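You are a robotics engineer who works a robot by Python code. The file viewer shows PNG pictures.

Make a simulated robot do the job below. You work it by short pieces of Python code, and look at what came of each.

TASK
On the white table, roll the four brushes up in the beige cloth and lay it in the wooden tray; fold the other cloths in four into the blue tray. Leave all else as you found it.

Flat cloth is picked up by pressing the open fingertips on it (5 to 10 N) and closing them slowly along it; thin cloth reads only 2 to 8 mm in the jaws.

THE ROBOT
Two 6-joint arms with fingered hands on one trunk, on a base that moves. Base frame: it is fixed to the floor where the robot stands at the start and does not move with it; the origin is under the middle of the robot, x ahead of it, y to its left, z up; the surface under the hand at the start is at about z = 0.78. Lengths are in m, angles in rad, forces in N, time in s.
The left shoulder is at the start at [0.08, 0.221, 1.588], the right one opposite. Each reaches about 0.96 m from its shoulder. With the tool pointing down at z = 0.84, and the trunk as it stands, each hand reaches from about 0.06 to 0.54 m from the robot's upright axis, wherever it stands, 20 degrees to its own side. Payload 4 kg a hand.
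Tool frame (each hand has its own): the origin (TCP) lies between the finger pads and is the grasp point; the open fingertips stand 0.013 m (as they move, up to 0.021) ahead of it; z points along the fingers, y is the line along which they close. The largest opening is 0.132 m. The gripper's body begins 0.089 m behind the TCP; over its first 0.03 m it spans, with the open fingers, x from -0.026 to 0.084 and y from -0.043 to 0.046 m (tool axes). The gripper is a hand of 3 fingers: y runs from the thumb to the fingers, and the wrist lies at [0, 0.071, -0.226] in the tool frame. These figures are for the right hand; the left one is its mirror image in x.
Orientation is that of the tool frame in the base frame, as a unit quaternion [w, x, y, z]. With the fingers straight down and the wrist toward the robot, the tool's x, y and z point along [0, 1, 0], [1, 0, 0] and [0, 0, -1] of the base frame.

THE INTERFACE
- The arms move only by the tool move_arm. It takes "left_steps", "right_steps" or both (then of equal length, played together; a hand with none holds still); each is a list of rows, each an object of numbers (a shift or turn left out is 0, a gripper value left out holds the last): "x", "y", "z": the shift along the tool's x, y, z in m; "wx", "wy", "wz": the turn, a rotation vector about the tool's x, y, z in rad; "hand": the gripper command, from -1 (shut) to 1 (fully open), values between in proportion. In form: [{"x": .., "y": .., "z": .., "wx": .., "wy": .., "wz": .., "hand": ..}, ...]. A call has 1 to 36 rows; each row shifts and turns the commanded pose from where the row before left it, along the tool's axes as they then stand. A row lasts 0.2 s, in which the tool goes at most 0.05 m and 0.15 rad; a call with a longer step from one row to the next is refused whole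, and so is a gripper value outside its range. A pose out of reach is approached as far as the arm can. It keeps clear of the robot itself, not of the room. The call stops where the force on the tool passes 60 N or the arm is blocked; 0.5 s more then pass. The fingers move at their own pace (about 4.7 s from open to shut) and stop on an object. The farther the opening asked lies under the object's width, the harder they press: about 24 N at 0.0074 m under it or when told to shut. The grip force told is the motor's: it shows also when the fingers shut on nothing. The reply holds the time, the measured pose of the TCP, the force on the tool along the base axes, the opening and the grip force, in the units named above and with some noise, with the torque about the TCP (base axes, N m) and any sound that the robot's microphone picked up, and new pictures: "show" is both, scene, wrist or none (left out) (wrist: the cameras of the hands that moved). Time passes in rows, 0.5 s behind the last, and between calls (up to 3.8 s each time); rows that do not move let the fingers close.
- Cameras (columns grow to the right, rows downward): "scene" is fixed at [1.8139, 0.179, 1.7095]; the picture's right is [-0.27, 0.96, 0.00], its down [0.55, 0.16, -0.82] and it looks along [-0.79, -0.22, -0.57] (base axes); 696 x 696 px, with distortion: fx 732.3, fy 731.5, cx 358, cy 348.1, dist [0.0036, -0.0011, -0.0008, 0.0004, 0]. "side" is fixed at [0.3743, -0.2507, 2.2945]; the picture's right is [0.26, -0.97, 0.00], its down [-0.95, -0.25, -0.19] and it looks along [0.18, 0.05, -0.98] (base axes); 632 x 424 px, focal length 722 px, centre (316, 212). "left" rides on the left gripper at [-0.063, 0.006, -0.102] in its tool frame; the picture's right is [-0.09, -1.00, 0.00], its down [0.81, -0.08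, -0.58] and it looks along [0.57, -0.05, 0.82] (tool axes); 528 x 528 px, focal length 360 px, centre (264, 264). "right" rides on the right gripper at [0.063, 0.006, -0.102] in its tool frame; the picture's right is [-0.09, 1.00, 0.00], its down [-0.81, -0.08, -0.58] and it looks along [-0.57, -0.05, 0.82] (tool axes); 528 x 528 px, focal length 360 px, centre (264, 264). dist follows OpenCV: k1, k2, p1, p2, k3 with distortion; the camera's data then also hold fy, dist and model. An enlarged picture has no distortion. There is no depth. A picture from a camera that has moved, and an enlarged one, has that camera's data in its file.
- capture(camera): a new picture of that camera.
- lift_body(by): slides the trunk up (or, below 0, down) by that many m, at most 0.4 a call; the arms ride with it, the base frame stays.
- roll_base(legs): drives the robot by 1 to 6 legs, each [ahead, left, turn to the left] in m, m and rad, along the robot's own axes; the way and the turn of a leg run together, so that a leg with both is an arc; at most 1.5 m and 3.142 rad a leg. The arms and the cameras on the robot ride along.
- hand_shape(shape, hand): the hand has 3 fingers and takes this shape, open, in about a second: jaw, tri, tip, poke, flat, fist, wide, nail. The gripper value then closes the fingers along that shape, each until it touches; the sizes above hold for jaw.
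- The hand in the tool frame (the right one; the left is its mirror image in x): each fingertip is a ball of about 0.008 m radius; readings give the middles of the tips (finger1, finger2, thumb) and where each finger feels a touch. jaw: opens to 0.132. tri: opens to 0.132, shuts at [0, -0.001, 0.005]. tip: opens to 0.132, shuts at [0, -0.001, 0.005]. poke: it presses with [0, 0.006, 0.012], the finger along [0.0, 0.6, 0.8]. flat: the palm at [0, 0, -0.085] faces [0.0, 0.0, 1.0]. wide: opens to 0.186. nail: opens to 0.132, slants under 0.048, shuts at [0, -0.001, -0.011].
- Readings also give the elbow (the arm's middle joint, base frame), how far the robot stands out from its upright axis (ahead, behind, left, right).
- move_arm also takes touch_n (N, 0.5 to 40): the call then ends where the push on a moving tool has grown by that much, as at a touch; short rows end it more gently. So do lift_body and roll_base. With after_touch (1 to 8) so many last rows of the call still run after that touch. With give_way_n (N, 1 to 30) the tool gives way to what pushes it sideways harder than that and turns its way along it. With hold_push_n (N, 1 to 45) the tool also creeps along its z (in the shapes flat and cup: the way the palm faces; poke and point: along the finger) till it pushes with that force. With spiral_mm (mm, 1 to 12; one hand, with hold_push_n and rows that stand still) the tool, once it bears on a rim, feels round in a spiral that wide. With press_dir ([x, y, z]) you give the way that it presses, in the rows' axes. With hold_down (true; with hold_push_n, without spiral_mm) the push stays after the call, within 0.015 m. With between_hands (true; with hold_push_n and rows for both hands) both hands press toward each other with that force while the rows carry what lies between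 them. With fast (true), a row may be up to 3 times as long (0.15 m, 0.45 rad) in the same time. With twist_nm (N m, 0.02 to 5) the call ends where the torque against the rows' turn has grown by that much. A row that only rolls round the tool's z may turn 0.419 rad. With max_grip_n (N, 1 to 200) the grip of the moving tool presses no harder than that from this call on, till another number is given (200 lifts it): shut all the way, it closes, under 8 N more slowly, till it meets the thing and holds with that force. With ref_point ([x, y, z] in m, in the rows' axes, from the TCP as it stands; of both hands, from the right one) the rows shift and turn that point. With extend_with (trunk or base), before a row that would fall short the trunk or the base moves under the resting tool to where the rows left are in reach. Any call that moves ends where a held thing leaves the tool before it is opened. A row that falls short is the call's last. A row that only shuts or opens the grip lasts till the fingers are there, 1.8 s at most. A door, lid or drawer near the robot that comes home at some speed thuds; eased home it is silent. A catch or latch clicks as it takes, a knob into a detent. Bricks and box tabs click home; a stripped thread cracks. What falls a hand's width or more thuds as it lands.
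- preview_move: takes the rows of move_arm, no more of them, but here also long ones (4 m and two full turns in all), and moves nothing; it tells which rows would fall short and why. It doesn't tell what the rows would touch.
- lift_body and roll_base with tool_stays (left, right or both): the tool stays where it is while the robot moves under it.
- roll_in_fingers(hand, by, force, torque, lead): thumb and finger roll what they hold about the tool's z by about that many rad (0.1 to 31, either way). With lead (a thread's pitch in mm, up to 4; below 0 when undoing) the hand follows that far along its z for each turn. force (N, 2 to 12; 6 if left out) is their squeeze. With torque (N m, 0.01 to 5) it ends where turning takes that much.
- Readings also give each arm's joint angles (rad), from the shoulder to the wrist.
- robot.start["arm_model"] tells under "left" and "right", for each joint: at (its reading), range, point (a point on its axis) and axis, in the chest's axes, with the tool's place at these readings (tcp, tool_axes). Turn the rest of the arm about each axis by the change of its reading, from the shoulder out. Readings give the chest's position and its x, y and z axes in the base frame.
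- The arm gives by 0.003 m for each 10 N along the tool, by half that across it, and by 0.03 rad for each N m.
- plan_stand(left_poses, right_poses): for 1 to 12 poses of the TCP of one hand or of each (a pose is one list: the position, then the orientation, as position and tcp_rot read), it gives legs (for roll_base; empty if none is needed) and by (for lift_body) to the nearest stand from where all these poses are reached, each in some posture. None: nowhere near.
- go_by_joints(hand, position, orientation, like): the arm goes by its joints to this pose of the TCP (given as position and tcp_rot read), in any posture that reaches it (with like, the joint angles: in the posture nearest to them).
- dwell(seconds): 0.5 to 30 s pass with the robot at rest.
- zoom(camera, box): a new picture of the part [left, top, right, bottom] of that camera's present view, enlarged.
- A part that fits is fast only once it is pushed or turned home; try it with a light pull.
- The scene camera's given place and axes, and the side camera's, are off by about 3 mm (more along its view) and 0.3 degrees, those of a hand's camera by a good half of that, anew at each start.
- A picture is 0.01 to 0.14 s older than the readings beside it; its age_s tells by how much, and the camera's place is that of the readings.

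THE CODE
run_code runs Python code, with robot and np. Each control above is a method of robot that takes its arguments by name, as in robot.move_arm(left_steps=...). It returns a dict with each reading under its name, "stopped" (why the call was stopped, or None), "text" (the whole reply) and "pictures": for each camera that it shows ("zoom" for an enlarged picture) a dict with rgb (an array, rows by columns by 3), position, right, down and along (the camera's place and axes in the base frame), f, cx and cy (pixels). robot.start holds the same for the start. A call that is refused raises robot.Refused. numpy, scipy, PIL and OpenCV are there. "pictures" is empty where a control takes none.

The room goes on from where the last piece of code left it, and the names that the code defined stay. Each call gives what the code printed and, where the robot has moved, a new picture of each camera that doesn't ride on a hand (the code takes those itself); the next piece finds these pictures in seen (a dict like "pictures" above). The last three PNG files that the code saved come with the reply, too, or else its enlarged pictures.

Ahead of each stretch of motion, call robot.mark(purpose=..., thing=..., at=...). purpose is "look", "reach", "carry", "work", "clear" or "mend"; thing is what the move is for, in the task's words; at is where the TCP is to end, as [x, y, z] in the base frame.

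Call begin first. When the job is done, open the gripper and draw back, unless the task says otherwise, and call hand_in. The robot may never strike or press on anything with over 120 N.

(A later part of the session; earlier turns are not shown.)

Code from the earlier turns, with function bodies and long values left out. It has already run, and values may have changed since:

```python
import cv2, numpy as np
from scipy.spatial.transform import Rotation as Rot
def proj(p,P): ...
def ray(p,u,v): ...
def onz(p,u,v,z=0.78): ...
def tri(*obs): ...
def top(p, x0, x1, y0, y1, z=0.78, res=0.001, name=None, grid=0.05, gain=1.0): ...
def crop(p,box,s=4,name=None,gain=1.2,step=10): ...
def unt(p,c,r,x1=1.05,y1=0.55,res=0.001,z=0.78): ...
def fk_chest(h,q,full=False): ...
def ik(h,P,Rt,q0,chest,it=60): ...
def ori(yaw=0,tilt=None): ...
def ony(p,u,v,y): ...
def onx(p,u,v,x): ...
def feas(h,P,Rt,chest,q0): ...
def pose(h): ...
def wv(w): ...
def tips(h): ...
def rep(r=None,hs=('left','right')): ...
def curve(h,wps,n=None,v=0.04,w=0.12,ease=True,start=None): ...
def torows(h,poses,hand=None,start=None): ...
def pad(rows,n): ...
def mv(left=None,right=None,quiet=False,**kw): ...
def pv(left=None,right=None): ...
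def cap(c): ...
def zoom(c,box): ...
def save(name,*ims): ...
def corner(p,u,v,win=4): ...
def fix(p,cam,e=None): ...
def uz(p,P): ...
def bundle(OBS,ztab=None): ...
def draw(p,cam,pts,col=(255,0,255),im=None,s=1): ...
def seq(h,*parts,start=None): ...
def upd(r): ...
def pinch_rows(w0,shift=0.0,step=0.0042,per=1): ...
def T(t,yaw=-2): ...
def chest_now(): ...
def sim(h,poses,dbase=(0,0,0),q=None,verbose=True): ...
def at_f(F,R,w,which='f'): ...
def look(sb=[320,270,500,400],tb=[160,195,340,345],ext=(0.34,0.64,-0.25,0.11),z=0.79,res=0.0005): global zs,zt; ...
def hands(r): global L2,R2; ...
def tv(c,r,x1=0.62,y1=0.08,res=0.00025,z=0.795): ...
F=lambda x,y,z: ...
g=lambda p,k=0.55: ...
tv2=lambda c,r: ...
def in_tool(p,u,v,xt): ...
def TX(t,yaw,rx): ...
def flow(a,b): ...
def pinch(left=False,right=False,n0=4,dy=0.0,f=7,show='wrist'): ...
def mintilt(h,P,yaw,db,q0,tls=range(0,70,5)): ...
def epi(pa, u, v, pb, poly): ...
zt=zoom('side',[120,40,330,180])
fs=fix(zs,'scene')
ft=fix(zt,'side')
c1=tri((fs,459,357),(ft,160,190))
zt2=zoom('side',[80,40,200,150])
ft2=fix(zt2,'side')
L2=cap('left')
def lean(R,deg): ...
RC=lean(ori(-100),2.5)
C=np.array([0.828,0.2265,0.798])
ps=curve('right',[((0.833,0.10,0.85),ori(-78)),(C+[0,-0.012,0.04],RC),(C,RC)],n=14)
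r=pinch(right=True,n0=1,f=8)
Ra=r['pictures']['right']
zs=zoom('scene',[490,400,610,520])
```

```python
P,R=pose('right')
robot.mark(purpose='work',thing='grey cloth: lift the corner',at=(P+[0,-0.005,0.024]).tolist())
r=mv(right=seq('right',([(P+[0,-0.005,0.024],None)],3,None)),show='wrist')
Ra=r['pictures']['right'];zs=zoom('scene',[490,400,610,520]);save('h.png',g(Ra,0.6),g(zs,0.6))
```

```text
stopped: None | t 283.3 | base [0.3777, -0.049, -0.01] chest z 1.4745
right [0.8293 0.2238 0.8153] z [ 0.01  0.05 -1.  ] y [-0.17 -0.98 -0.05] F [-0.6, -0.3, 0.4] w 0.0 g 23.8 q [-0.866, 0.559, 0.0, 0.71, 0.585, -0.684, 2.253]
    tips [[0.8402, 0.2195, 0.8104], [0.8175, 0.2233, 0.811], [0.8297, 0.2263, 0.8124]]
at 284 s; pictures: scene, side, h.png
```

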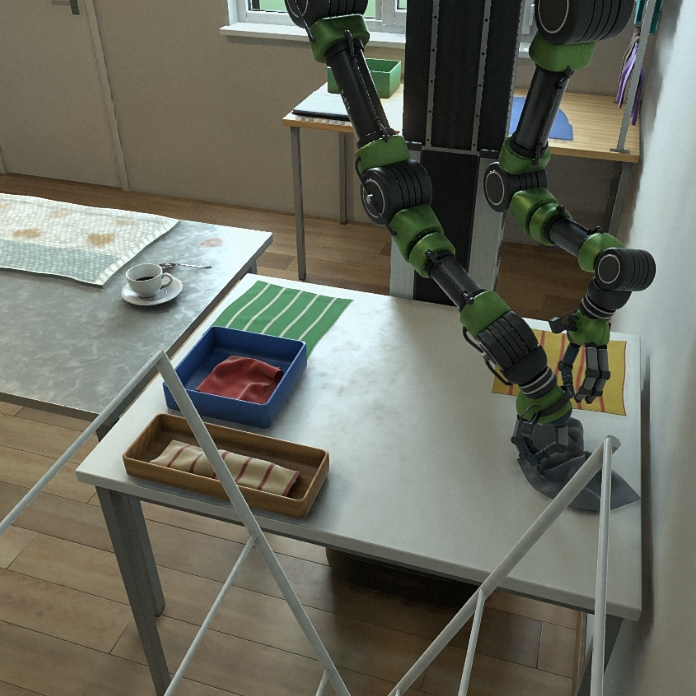

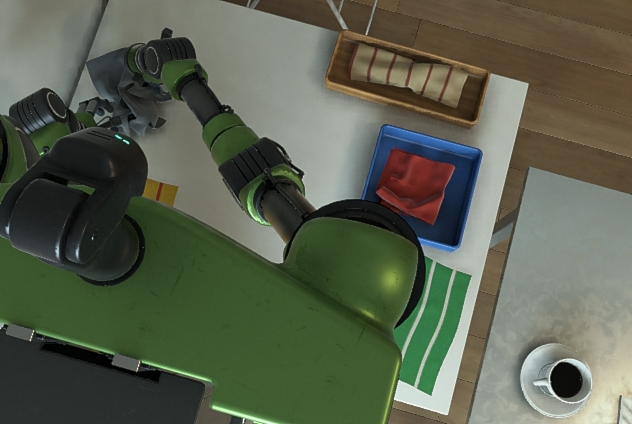

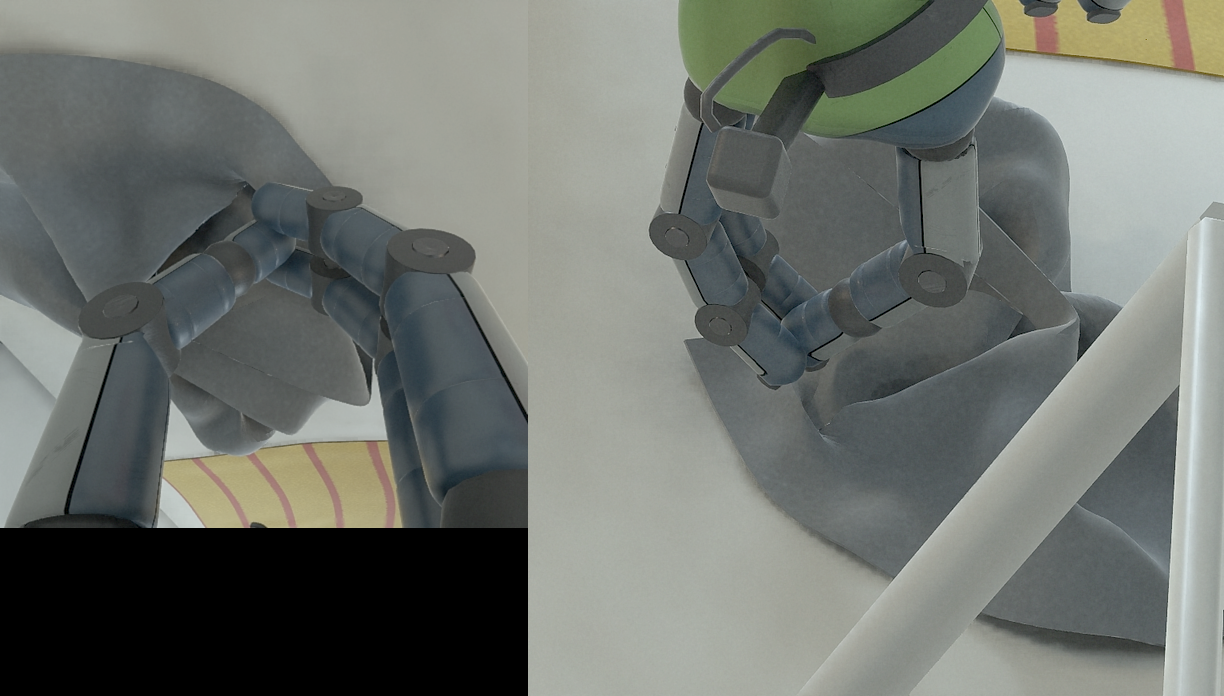

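```python
La=cap('left');zt=zoom('side',[120,60,200,130]);zs2=zoom('scene',[505,430,565,490])
save('h.png',g(La,0.6),g(zt,0.55));save('z.png',g(zs2,0.55))
fs=fix(zs,'scene')
for z in (0.782,0.79,0.80,0.81): print(z,onz(fs,157,340,z))
```

```text
0.782 [0.8106 0.1904 0.782 ]
0.79 [0.8192 0.1903 0.79  ]
0.8 [0.8301 0.1902 0.8   ]
0.81 [0.8409 0.1901 0.81  ]
at 284 s; pictures: h.png, z.png
```

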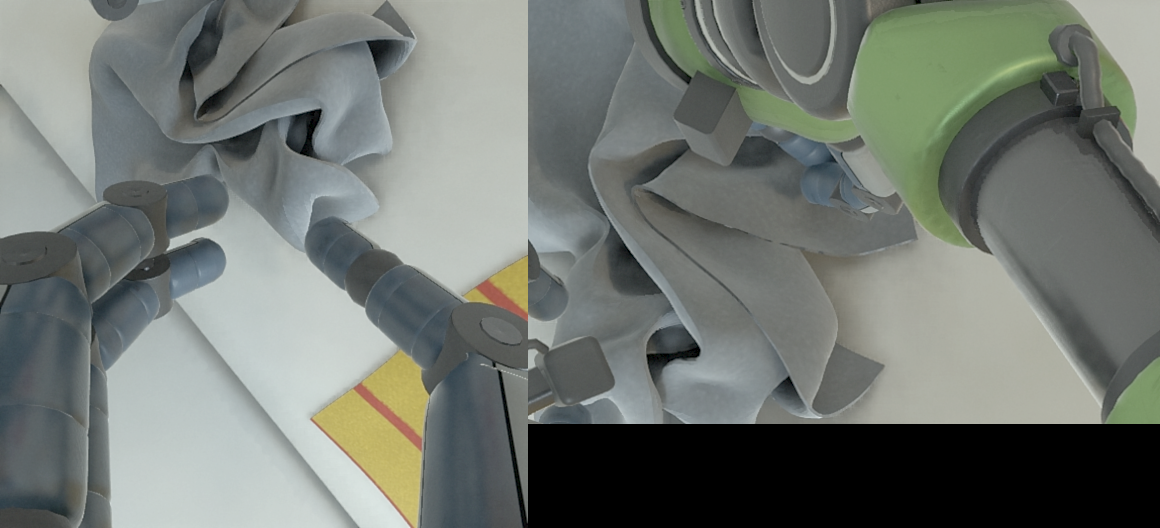

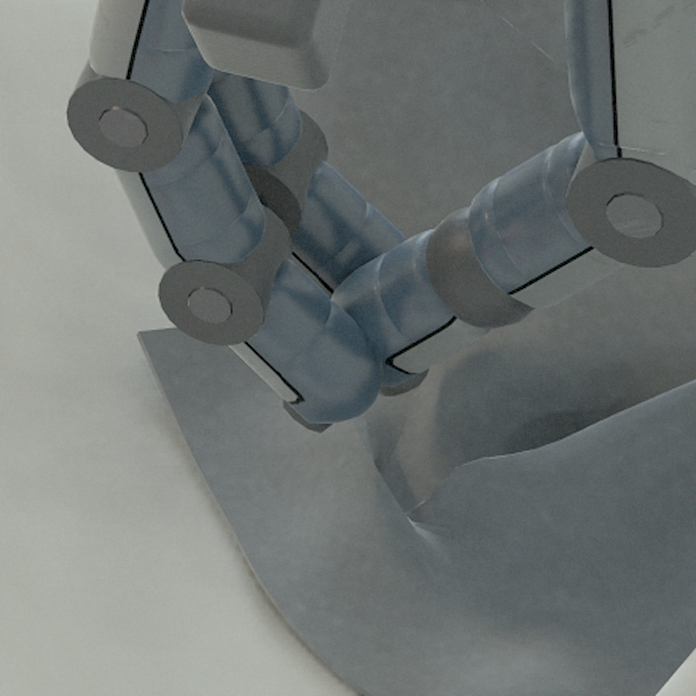

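```python
RD=ori(-98);C=np.array([0.823,0.2075,0.798])
robot.mark(purpose='mend',thing='grey cloth: slide it off the wall',at=[0.83,-0.035,0.796])
r=mv(right=seq('right',([(C+[0,0,0.008],RD),(C,RD)],3,None)))
P,_=pose('right')
rows=seq('right',(None,3,None),([((0.826,0.10,P[2]),ori(-88)),((0.83,-0.035,P[2]),ori(-72))],14,None))
r=mv(right=rows,hold_push_n=5,show='wrist');R2=r['pictures']['right']
zs=zoom('scene',[370,345,590,565]);zt=zoom('side',[120,40,330,180]);save('z.png',g(zs,0.6),g(zt,0.6));L2=cap('left');save('h.png',g(L2,0.6),g(R2,0.6))
```

```text
stopped: None | t 285.1 | base [0.3777, -0.049, -0.01] chest z 1.4745
right [0.8225 0.2065 0.7982] z [-0. -0. -1.] y [-0.14 -0.99  0.  ] F [-0.5, 0.1, 0.7] w 0.0 g 3.2 q [-0.862, 0.559, 0.0, 0.668, 0.572, -0.698, 2.224]
    tips [[0.8339, 0.2013, 0.7933], [0.8097, 0.2046, 0.7938], [0.8232, 0.2104, 0.7955]]
stopped: None | t 289.1 | base [0.3777, -0.049, -0.01] chest z 1.4746
right [ 0.8301 -0.0351  0.7932] z [-0.    0.01 -1.  ] y [ 0.31 -0.95 -0.01] F [-0.2, 1.5, 6.1] w 0.0 g 23.8 q [-0.407, 0.159, 0.0, 1.255, 0.714, -1.395, 1.531]
    tips [[0.8418, -0.0313, 0.7906], [0.8193, -0.04, 0.7898], [0.8301, -0.0359, 0.7919]]
at 292 s; pictures: scene, side, z.png, h.png
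```

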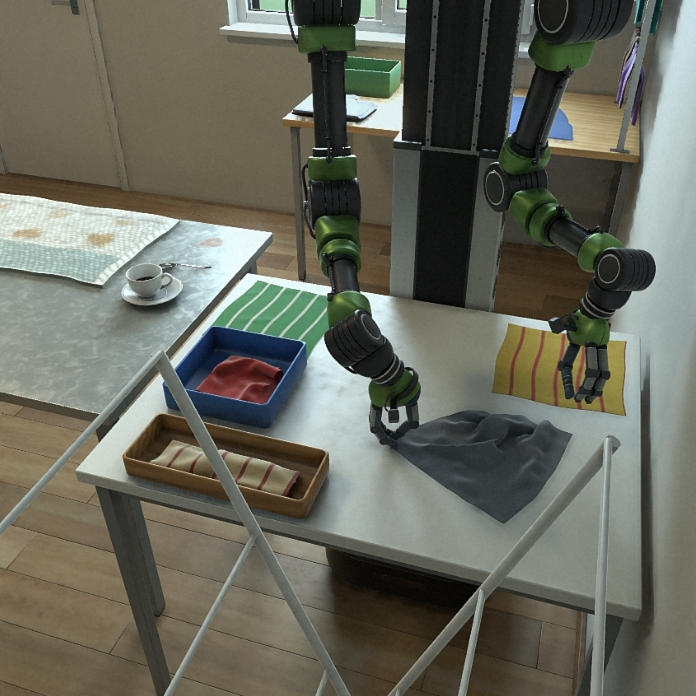

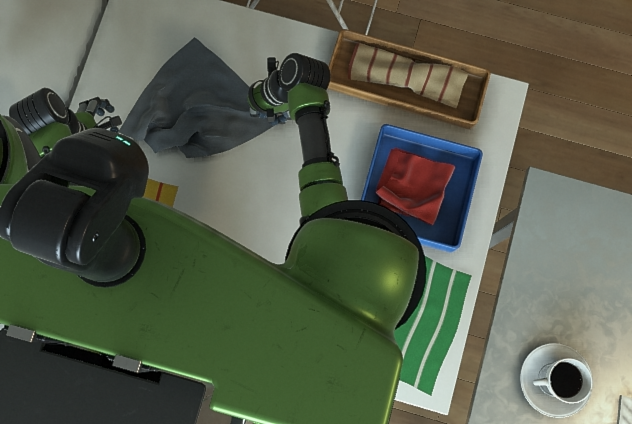

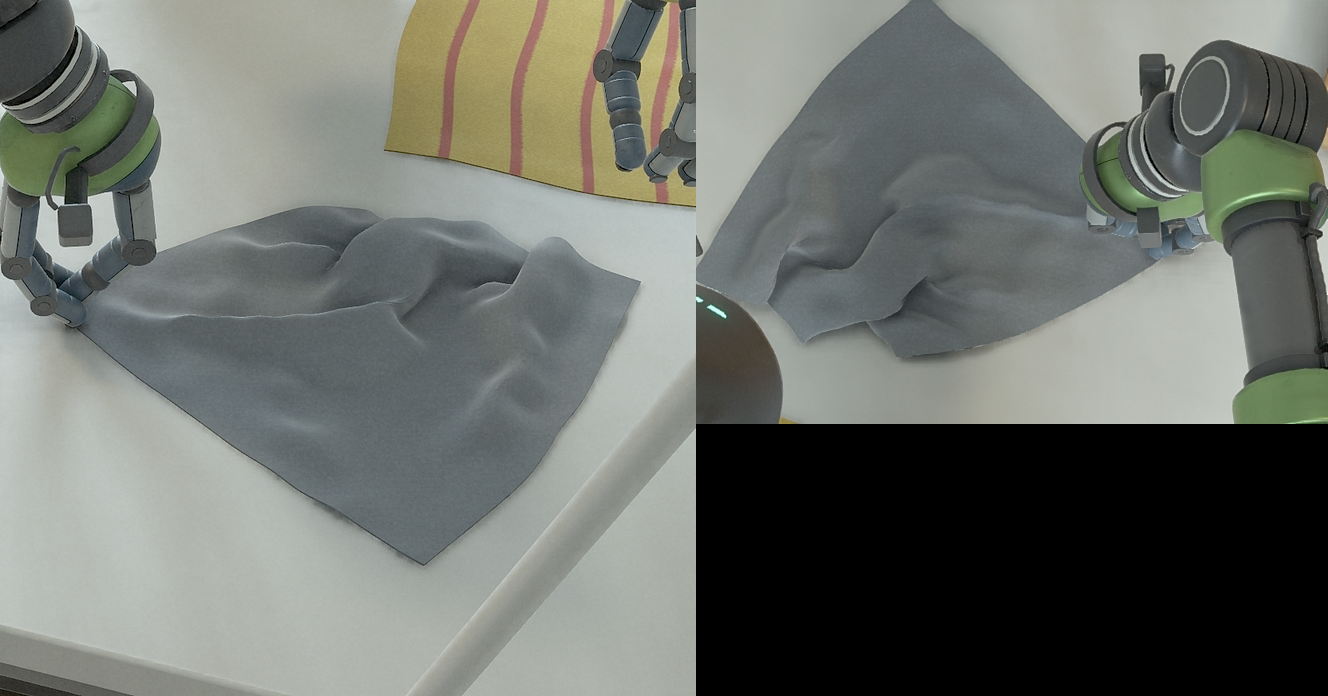

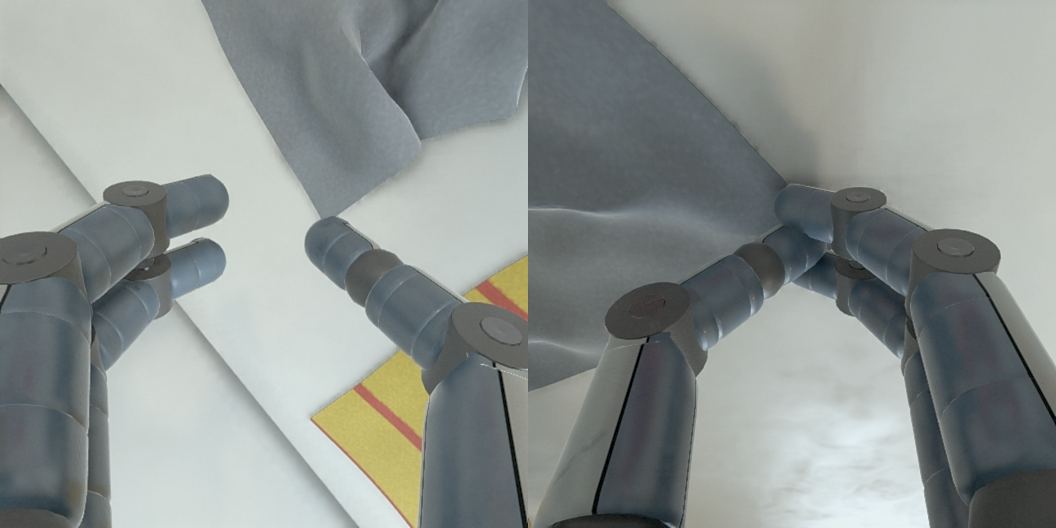

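```python
zt=zoom('side',[105,25,315,170]);ft=fix(zt,'side');fs=fix(zs,'scene');fl=fix(L2,'left');fr=fix(R2,'right')
save('a.png',top(ft,0.66,1.0,-0.08,0.32,z=0.783,res=0.0005,gain=1.6,grid=0.02));save('b.png',g(zt,0.6))
print('c3',onz(fs,424,565,0.7815),'c4',tri((fs,641,281),(fl,322,217)))
```

```text
c3 [0.9693 0.1863 0.7815] c4 (array([0.7163, 0.2832, 0.7837]), [0.0007381718170160386, 0.0007381718170160721])
at 294 s; pictures: a.png, b.png
```

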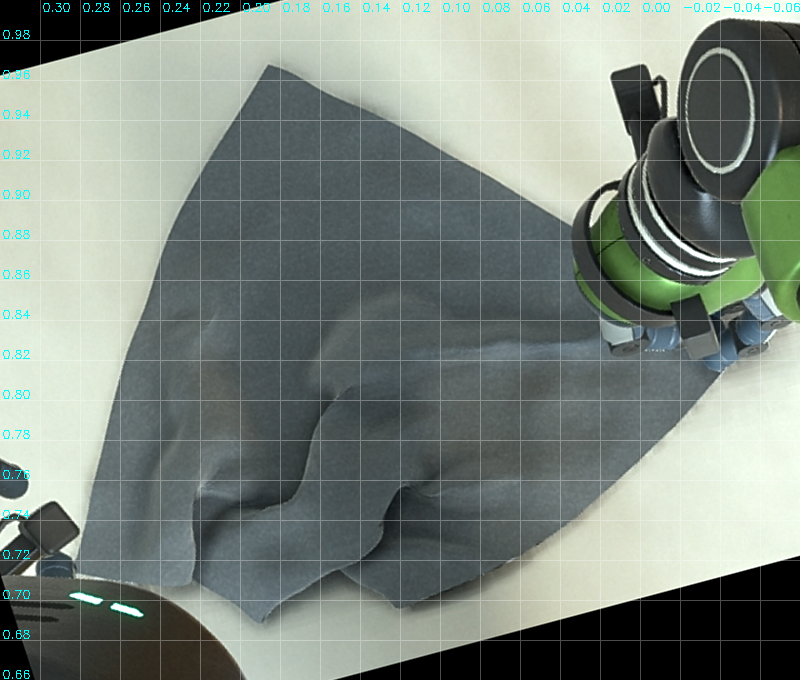

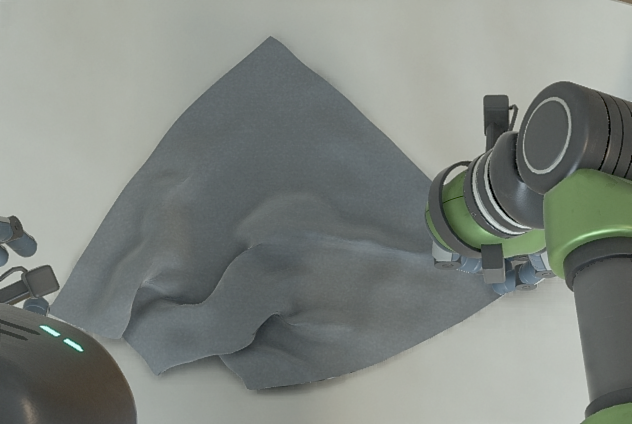

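```python
CR=np.array([0.751,0.060,0.798]);RR=lean(ori(-56),1.2);CL=np.array([0.8386,0.226,0.798]);RL=lean(ori(-17),1.2)
psR=curve('right',[((0.828,-0.03,0.818),ori(-70)),((0.78,0.03,0.842),ori(-60)),(CR+[0,0,0.035],RR)],n=11)
psL=curve('left',[((0.78,0.25,0.86),ori(8,[0,-26,0])),(CL+[0,0,0.035],ori(-17,[0,-13,0]))],n=11)
q,_,_,_=sim('left',psL);sim('left',curve('left',[(CL,RL)],start=psL[-1]),q=q)
q,_,_,_=sim('right',psR);sim('right',curve('right',[(CR,RR)],start=psR[-1]),q=q)
r=pv(left=torows('left',psL+curve('left',[(CL,RL)],start=psL[-1],n=5)),right=torows('right',psR+curve('right',[(CR,RR)],start=psR[-1],n=5)))
```

```text
left elbow y max 0.176 min 0.109, z min 1.10 | wrist y max 0.308 z min 1.07 | err max 0.0000 at 3 | dq max 0.08 | q end [ 0.09  0.04  0.    1.54 -0.25 -2.   -0.42]
left elbow y max 0.180 min 0.177, z min 1.11 | wrist y max 0.205 z min 1.02 | err max 0.0224 at 2 | dq max 0.15 | q end [ 0.08  0.23  0.    1.16 -0.27 -2.01 -0.41]
right elbow y max -0.213 min -0.232, z min 1.11 | wrist y max -0.003 z min 1.03 | err max 0.0002 at 9 | dq max 0.04 | q end [-0.68  0.14  0.    1.38  0.72 -1.49  1.6 ]
right elbow y max -0.209 min -0.211, z min 1.11 | wrist y max -0.002 z min 1.02 | err max 0.0000 at 1 | dq max 0.07 | q end [-0.68  0.17  0.    1.25  0.73 -1.41  1.53]
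left hand would fall short: row 13, 14, 15 (row 13: joint 5 at its end (1 is at the shoulder); short by 0.006 m and 0.07 rad; the last pose is in reach with the trunk moved by 0.05 m; with extend_with the robot looks for a place from which the rows are in reach)
left fingertips at the last pose, as now bent (base frame): [[0.855, 0.208, 0.792], [0.862, 0.231, 0.792], [0.817, 0.232, 0.794]]
right fingertips at the last pose, as now bent (base frame): [[0.76, 0.067, 0.792], [0.741, 0.052, 0.792], [0.751, 0.059, 0.794]]
at 296 s; pictures: scene, side
```

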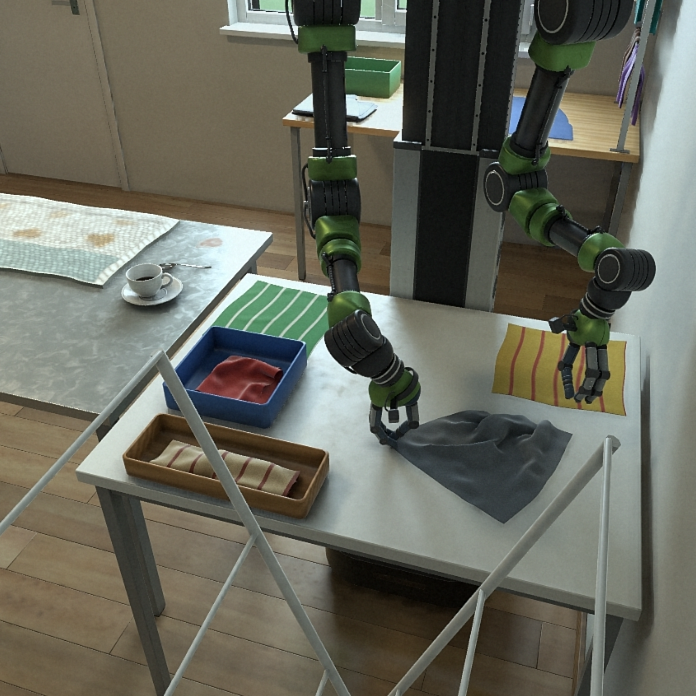

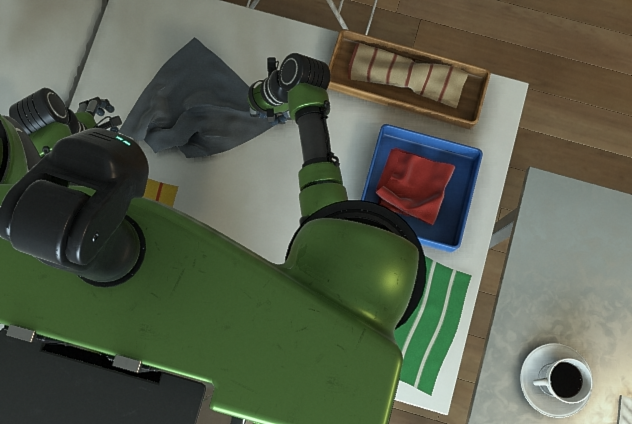

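```python
robot.mark(purpose='reach',thing='grey cloth, middles of the side edges',at=(CR+[0,0,0.035]).tolist())
r=upd(robot.lift_body(by=0.045))
psR=curve('right',[((0.79,0.012,0.845),ori(-64)),(CR+[0,0,0.04],RR)],n=10)
psL=curve('left',[((0.78,0.25,0.885),ori(8,[0,-21,0])),(CL+[0,0,0.04],ori(-17,[0,-7,0]))],n=10)
r=pv(left=torows('left',psL+curve('left',[(CL,RL)],start=psL[-1],n=5)),right=torows('right',psR+curve('right',[(CR,RR)],start=psR[-1],n=5)))
if 'fall short' not in r['text']:
    r=mv(left=torows('left',psL,wv(0.042)),right=torows('right',psR,wv(0.042)),show='wrist')
    L2=r['pictures']['left'];R2=r['pictures']['right'];save('h.png',g(L2,0.6),g(R2,0.6))
    zs=zoom('scene',[370,345,590,565]);zt=zoom('side',[105,25,315,170]);ft=fix(zt,'side');fs=fix(zs,'scene')
    save('a.png',top(ft,0.66,1.0,-0.08,0.32,z=0.783,res=0.0006,gain=1.6,grid=0.02),g(zs,0.6))
```

```text
every row is in reach
left fingertips at the last pose, as now bent (base frame): [[0.854, 0.208, 0.793], [0.861, 0.231, 0.793], [0.817, 0.232, 0.795]]
right fingertips at the last pose, as now bent (base frame): [[0.762, 0.064, 0.793], [0.743, 0.051, 0.793], [0.749, 0.063, 0.796]]
stopped: None | t 301.0 | base [0.3777, -0.049, -0.01] chest z 1.5194
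left [0.838  0.2259 0.8384] z [ 0.13  0.   -0.99] y [ 0.95 -0.29  0.12] F [0.2, 0.3, 0.0] w 0.0418 g 0.0 q [0.087, 0.115, 0.0, 1.332, -0.253, -1.97, -0.4]
    tips [[0.8623, 0.2063, 0.8363], [0.8701, 0.2291, 0.8374], [0.8098, 0.2342, 0.8296]]
right [0.7508 0.0595 0.8376] z [-0.01  0.02 -1.  ] y [ 0.56 -0.83 -0.02] F [-0.7, -0.9, 0.2] w 0.0411 g 0.1 q [-0.684, 0.155, 0.0, 1.255, 0.724, -1.393, 1.522]
    tips [[0.7766, 0.0418, 0.8311], [0.7574, 0.0289, 0.8311], [0.7334, 0.0843, 0.8346]]
at 301 s; pictures: scene, side, h.png, a.png
```

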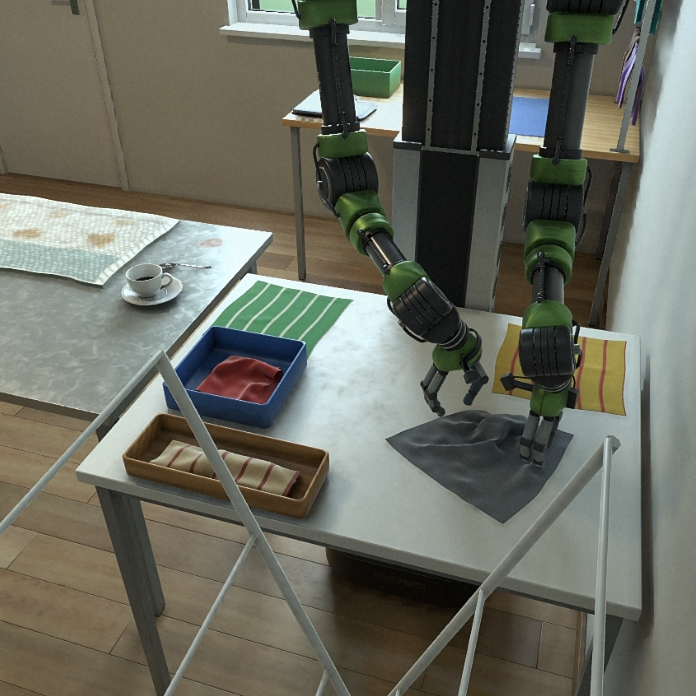

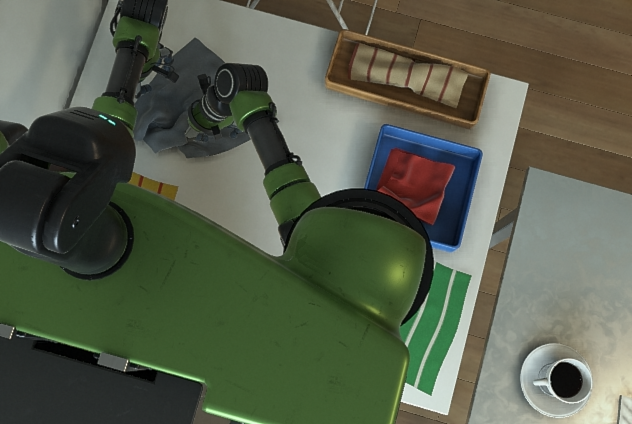

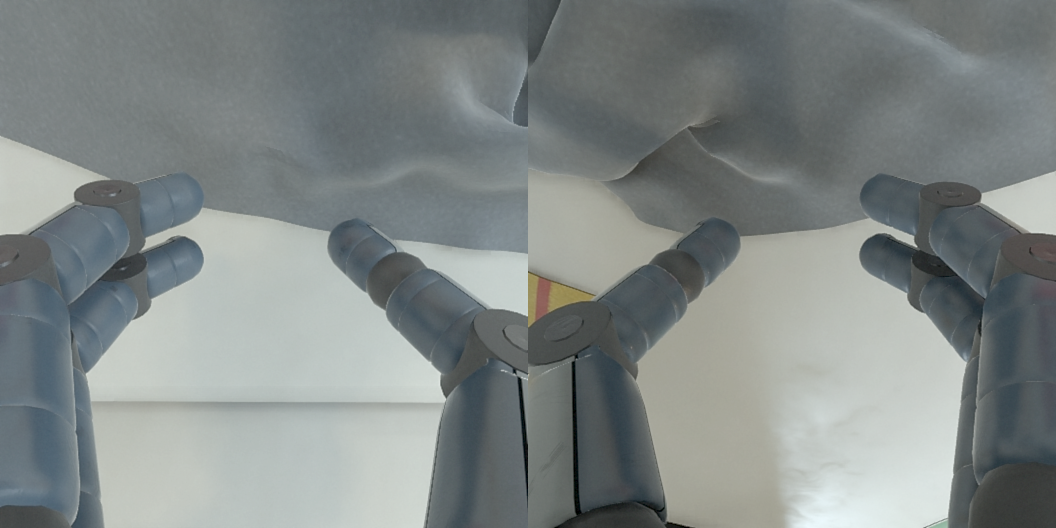

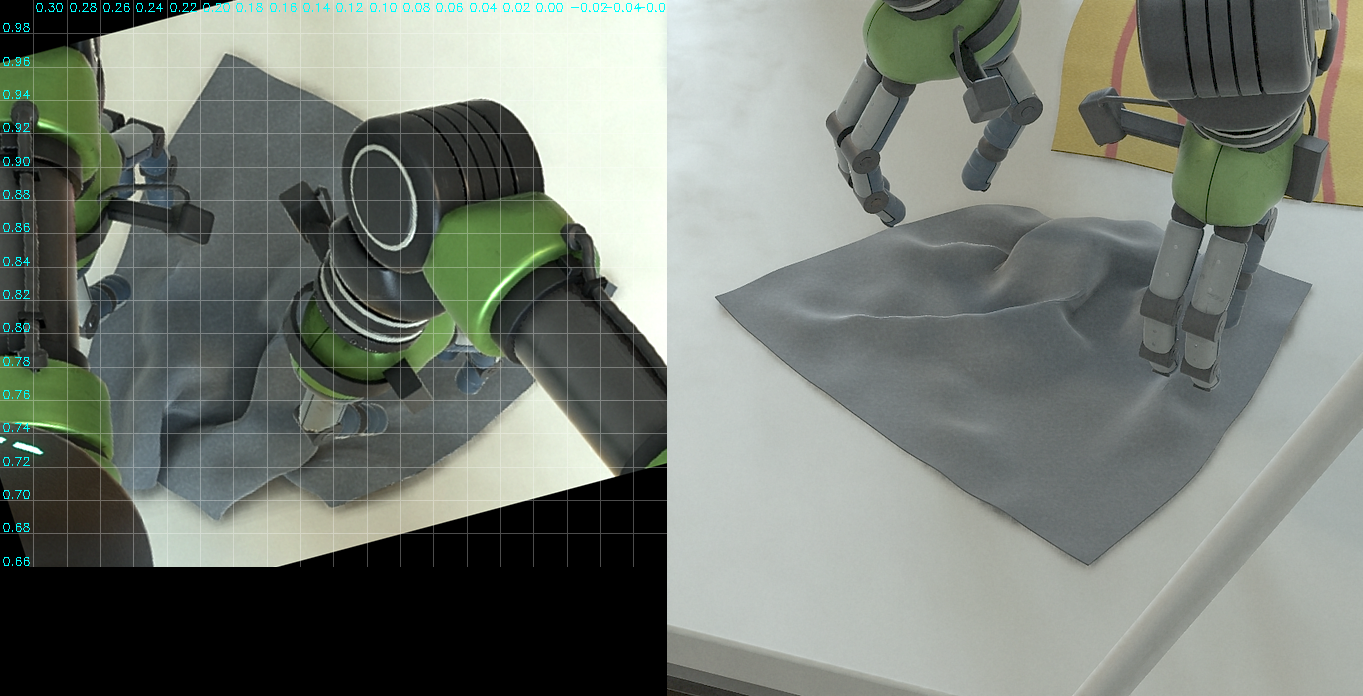

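```python
fl=fix(L2,'left');fr=fix(R2,'right')
print('c1',onz(fs,48,297,0.7815))
def plan_tips(h,C,R,w):
    s=1 if h=='right' else -1
    return [C+R@np.array(o) for o in ([0.012*s,w/2+0.0075,0.005],[-0.012*s,w/2+0.0075,0.005],[0,-w/2-0.009,0.004])]
def topm(p,ext,pts,z=0.783,res=0.0003,gain=1.5):
    im=top(p,*ext,z=z,res=res,gain=gain,grid=0.02)
    for P in pts: cv2.circle(im,(int((ext[3]-P[1])/res),int((ext[1]-P[0])/res)),int(0.004/res),(255,0,255),1)
    return im
save('a.png',topm(fl,(0.76,0.92,0.14,0.30),plan_tips('left',CL,RL,0.042)),topm(fr,(0.67,0.83,-0.02,0.16),plan_tips('right',CR,RR,0.042)))
```

```text
c1 [ 0.8256 -0.0516  0.7815]
at 301 s; pictures: a.png
```

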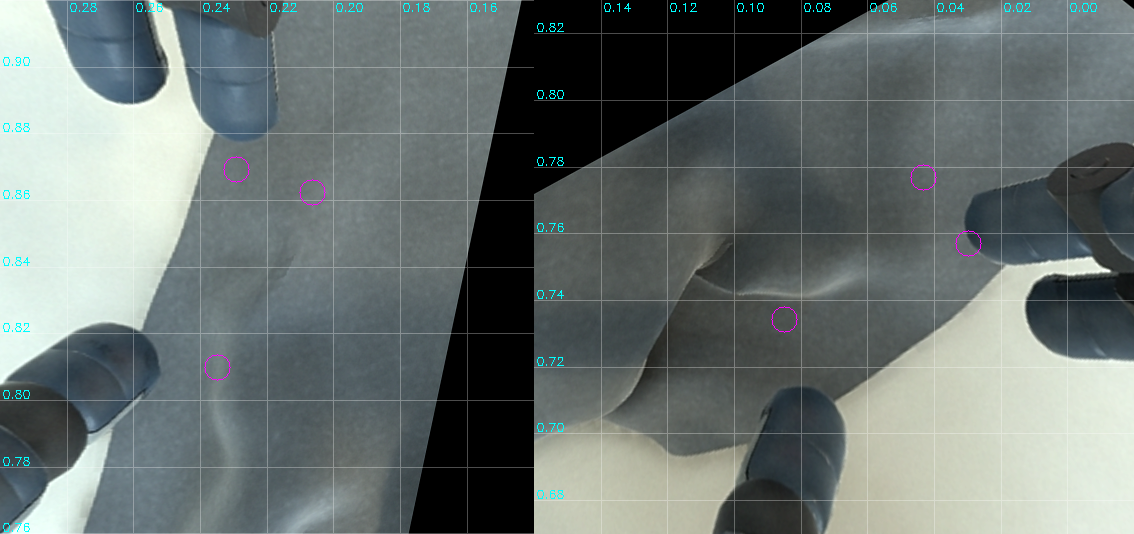

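```python
robot.mark(purpose='reach',thing='grey cloth, middles of the side edges',at=CR.tolist())
CL2=CL+[0,0,-0.0005];CR2=CR+[0,0,-0.0005]
r=mv(left=seq('left',([(CL2,RL)],5,None)),right=seq('right',([(CR2,RR)],5,None)))
r=pinch(left=True,right=True,n0=5,f=9);hands(r)
zs=zoom('scene',[400,345,590,535]);save('z.png',g(zs,0.6))
```

```text
stopped: None | t 302.5 | base [0.3777, -0.049, -0.01] chest z 1.5194
left [0.8382 0.2265 0.7973] z [-0.02  0.01 -1.  ] y [ 0.96 -0.29 -0.02] F [0.1, -0.2, 0.2] w 0.0418 g 0.1 q [0.079, 0.274, 0.0, 0.969, -0.26, -1.916, -0.368]
    tips [[0.862, 0.207, 0.7915], [0.8698, 0.2298, 0.7916], [0.809, 0.2349, 0.7928]]
right [0.751  0.0599 0.7972] z [-0.01  0.02 -1.  ] y [ 0.56 -0.83 -0.02] F [-0.6, 0.0, 0.7] w 0.0411 g 0.1 q [-0.686, 0.201, 0.0, 1.072, 0.747, -1.29, 1.428]
    tips [[0.7767, 0.0422, 0.7907], [0.7576, 0.0293, 0.7907], [0.7336, 0.0847, 0.7943]]
stopped: None | t 307.7 | base [0.3776, -0.049, -0.01] chest z 1.5195
left [0.84   0.2259 0.7949] z [-0.02  0.01 -1.  ] y [ 0.96 -0.29 -0.02] F [1.3, -0.7, 8.5] w 0.0 g 23.7 q [0.079, 0.284, 0.0, 0.944, -0.257, -1.901, -0.367]
    tips [[0.8411, 0.2128, 0.7898], [0.8486, 0.2354, 0.7902], [0.8327, 0.2285, 0.7906]]
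right [0.7519 0.061  0.7947] z [-0.01  0.02 -1.  ] y [ 0.56 -0.83 -0.03] F [-1.4, -0.6, 8.8] w 0.0 g 23.4 q [-0.682, 0.215, 0.0, 1.04, 0.757, -1.283, 1.414]
    tips [[0.7657, 0.0621, 0.7898], [0.7457, 0.0487, 0.7892], [0.7495, 0.0645, 0.7921]]
at 308 s; pictures: scene, side, h.png, z.png
```

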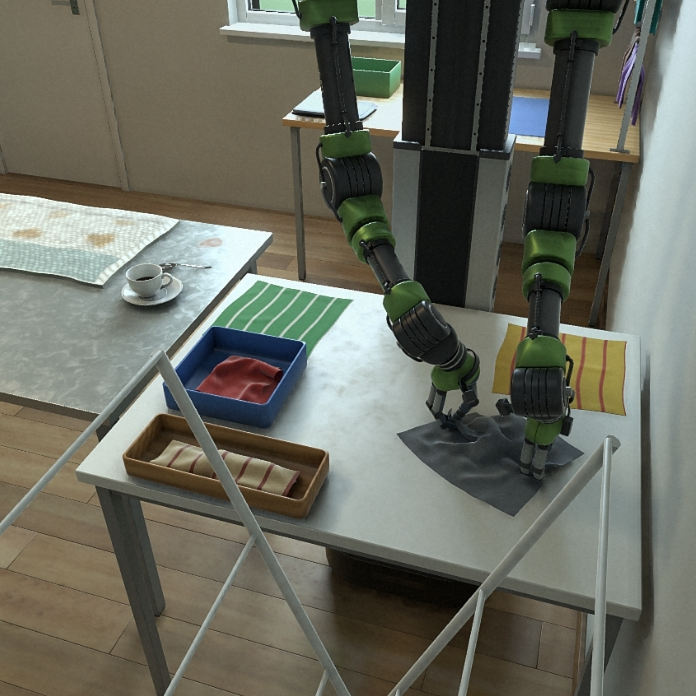

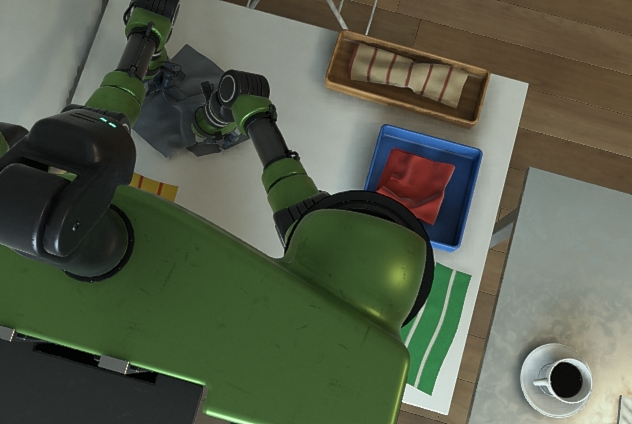

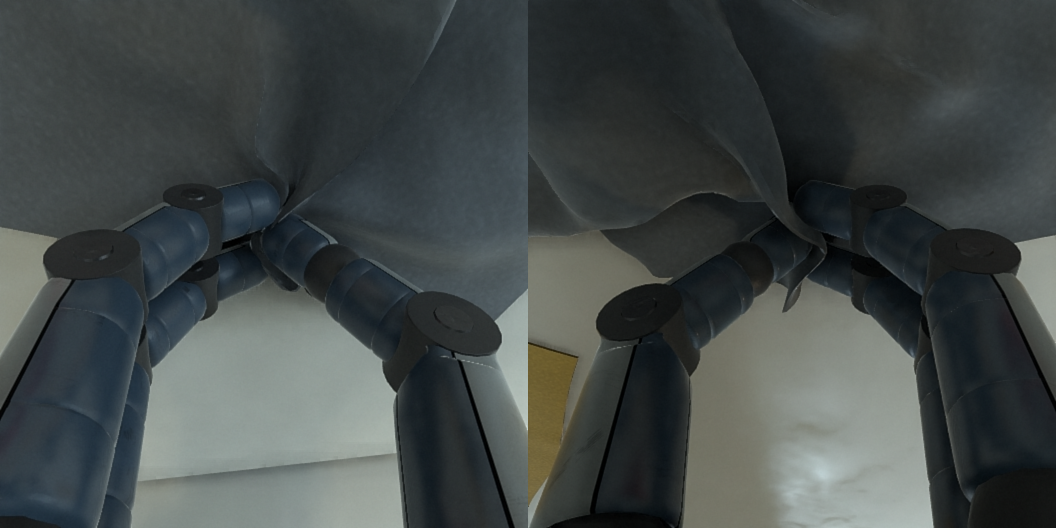

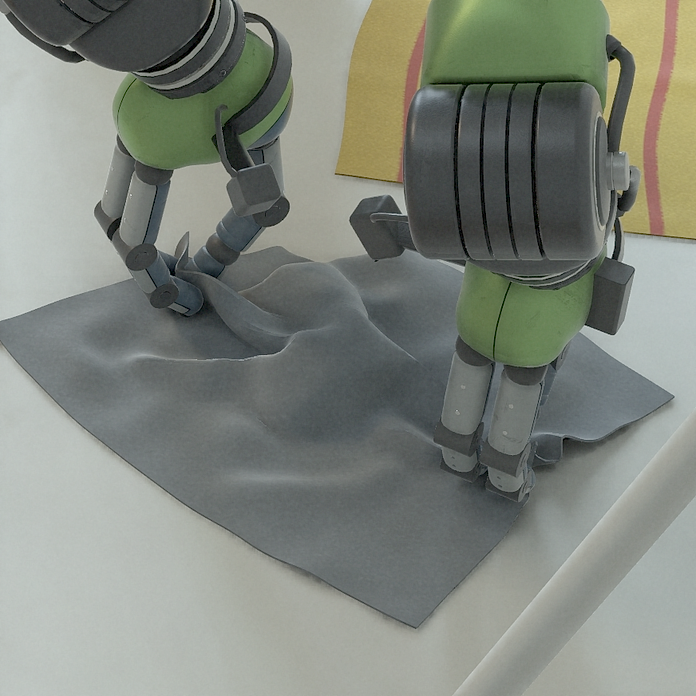

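```python
psL=curve('left',[((0.84,0.215,0.835),ori(-16,[0,-7,0])),((0.845,0.15,0.915),ori(-8,[0,-24,0])),((0.85,0.055,0.95),ori(0,[0,-32,0]))],n=16)
psR=curve('right',[((0.757,0.037,0.835),ori(-48,[0,-3,0])),((0.795,-0.055,0.915),ori(-22,[0,-19,0])),((0.85,-0.16,0.95),ori(0,[0,-32,0]))],n=16)
print([round(float(np.linalg.norm(a[0]-b[0])),3) for a,b in zip(psL,psR)])
sim('left',psL);sim('right',psR)
r=pv(left=torows('left',psL),right=torows('right',psR))
```

```text
[0.19, 0.195, 0.199, 0.204, 0.207, 0.209, 0.21, 0.21, 0.21, 0.212, 0.212, 0.213, 0.213, 0.214, 0.214, 0.215]
left elbow y max 0.180 min 0.168, z min 1.14 | wrist y max 0.202 z min 1.03 | err max 0.0000 at 1 | dq max 0.10 | q end [-0.33 -0.08  0.    1.86  0.05 -1.92  0.35]
right elbow y max -0.202 min -0.267, z min 1.14 | wrist y max -0.005 z min 1.03 | err max 0.0000 at 10 | dq max 0.11 | q end [-0.33 -0.07  0.    1.86  0.05 -1.92  0.33]
every row is in reach
left fingertips at the last pose, as now bent (base frame): [[0.857, 0.043, 0.945], [0.856, 0.067, 0.944], [0.845, 0.055, 0.939]]
right fingertips at the last pose, as now bent (base frame): [[0.857, -0.149, 0.946], [0.857, -0.173, 0.946], [0.846, -0.161, 0.942]]
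at 308 s; pictures: scene, side
```

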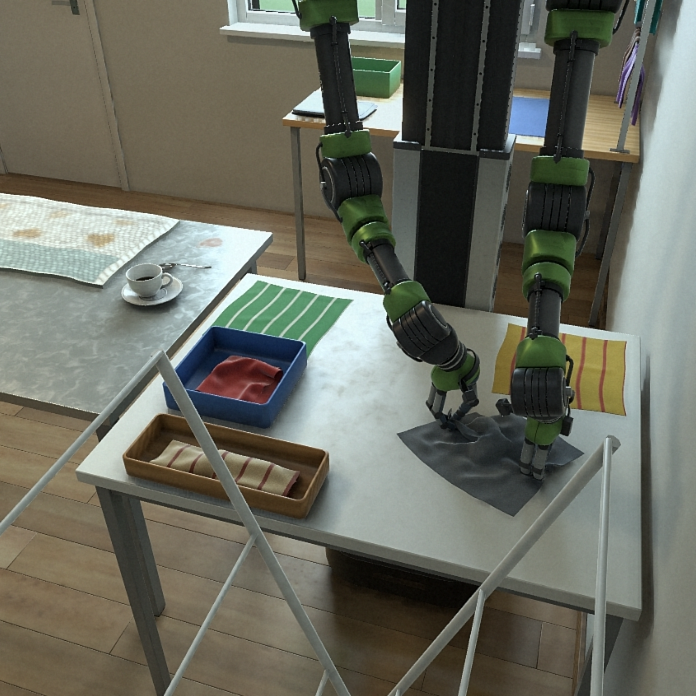

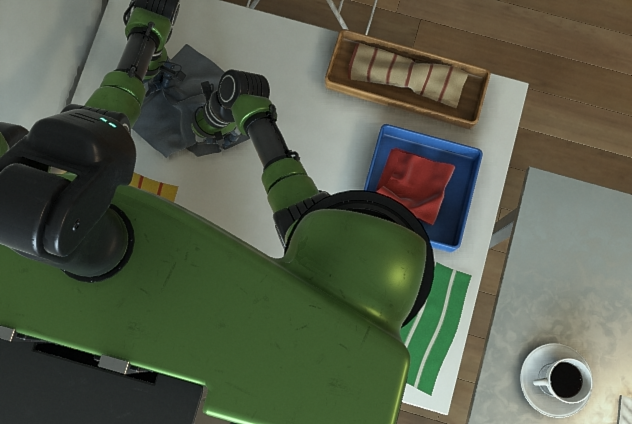

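```python
robot.mark(purpose='work',thing='grey cloth: first fold',at=[0.85,-0.16,0.95])
r=mv(left=torows('left',psL),right=torows('right',psR),show='wrist');hands(r)
zs=zoom('scene',[300,340,480,520]);zt=zoom('side',[190,30,370,160]);save('z.png',g(zs,0.6),g(zt,0.6))
```

```text
stopped: None | t 311.4 | base [0.3777, -0.049, -0.01] chest z 1.5194
left [0.8495 0.0546 0.9459] z [ 0.52  0.   -0.85] y [0.85 0.   0.52] F [0.1, -0.1, 0.1] w 0.0 g 23.7 q [-0.332, -0.082, 0.0, 1.861, 0.051, -1.916, 0.353]
    tips [[0.8564, 0.0424, 0.9442], [0.8566, 0.0662, 0.9449], [0.845, 0.0545, 0.9389]]
right [ 0.8482 -0.1608  0.9471] z [ 0.53 -0.   -0.85] y [0.85 0.   0.53] F [-1.4, 1.7, -0.9] w 0.0 g 24.1 q [-0.332, -0.086, 0.0, 1.866, 0.045, -1.911, 0.337]
    tips [[0.8561, -0.1485, 0.9467], [0.8569, -0.1728, 0.9463], [0.8461, -0.1608, 0.9426]]
at 313 s; pictures: scene, side, h.png, z.png
```

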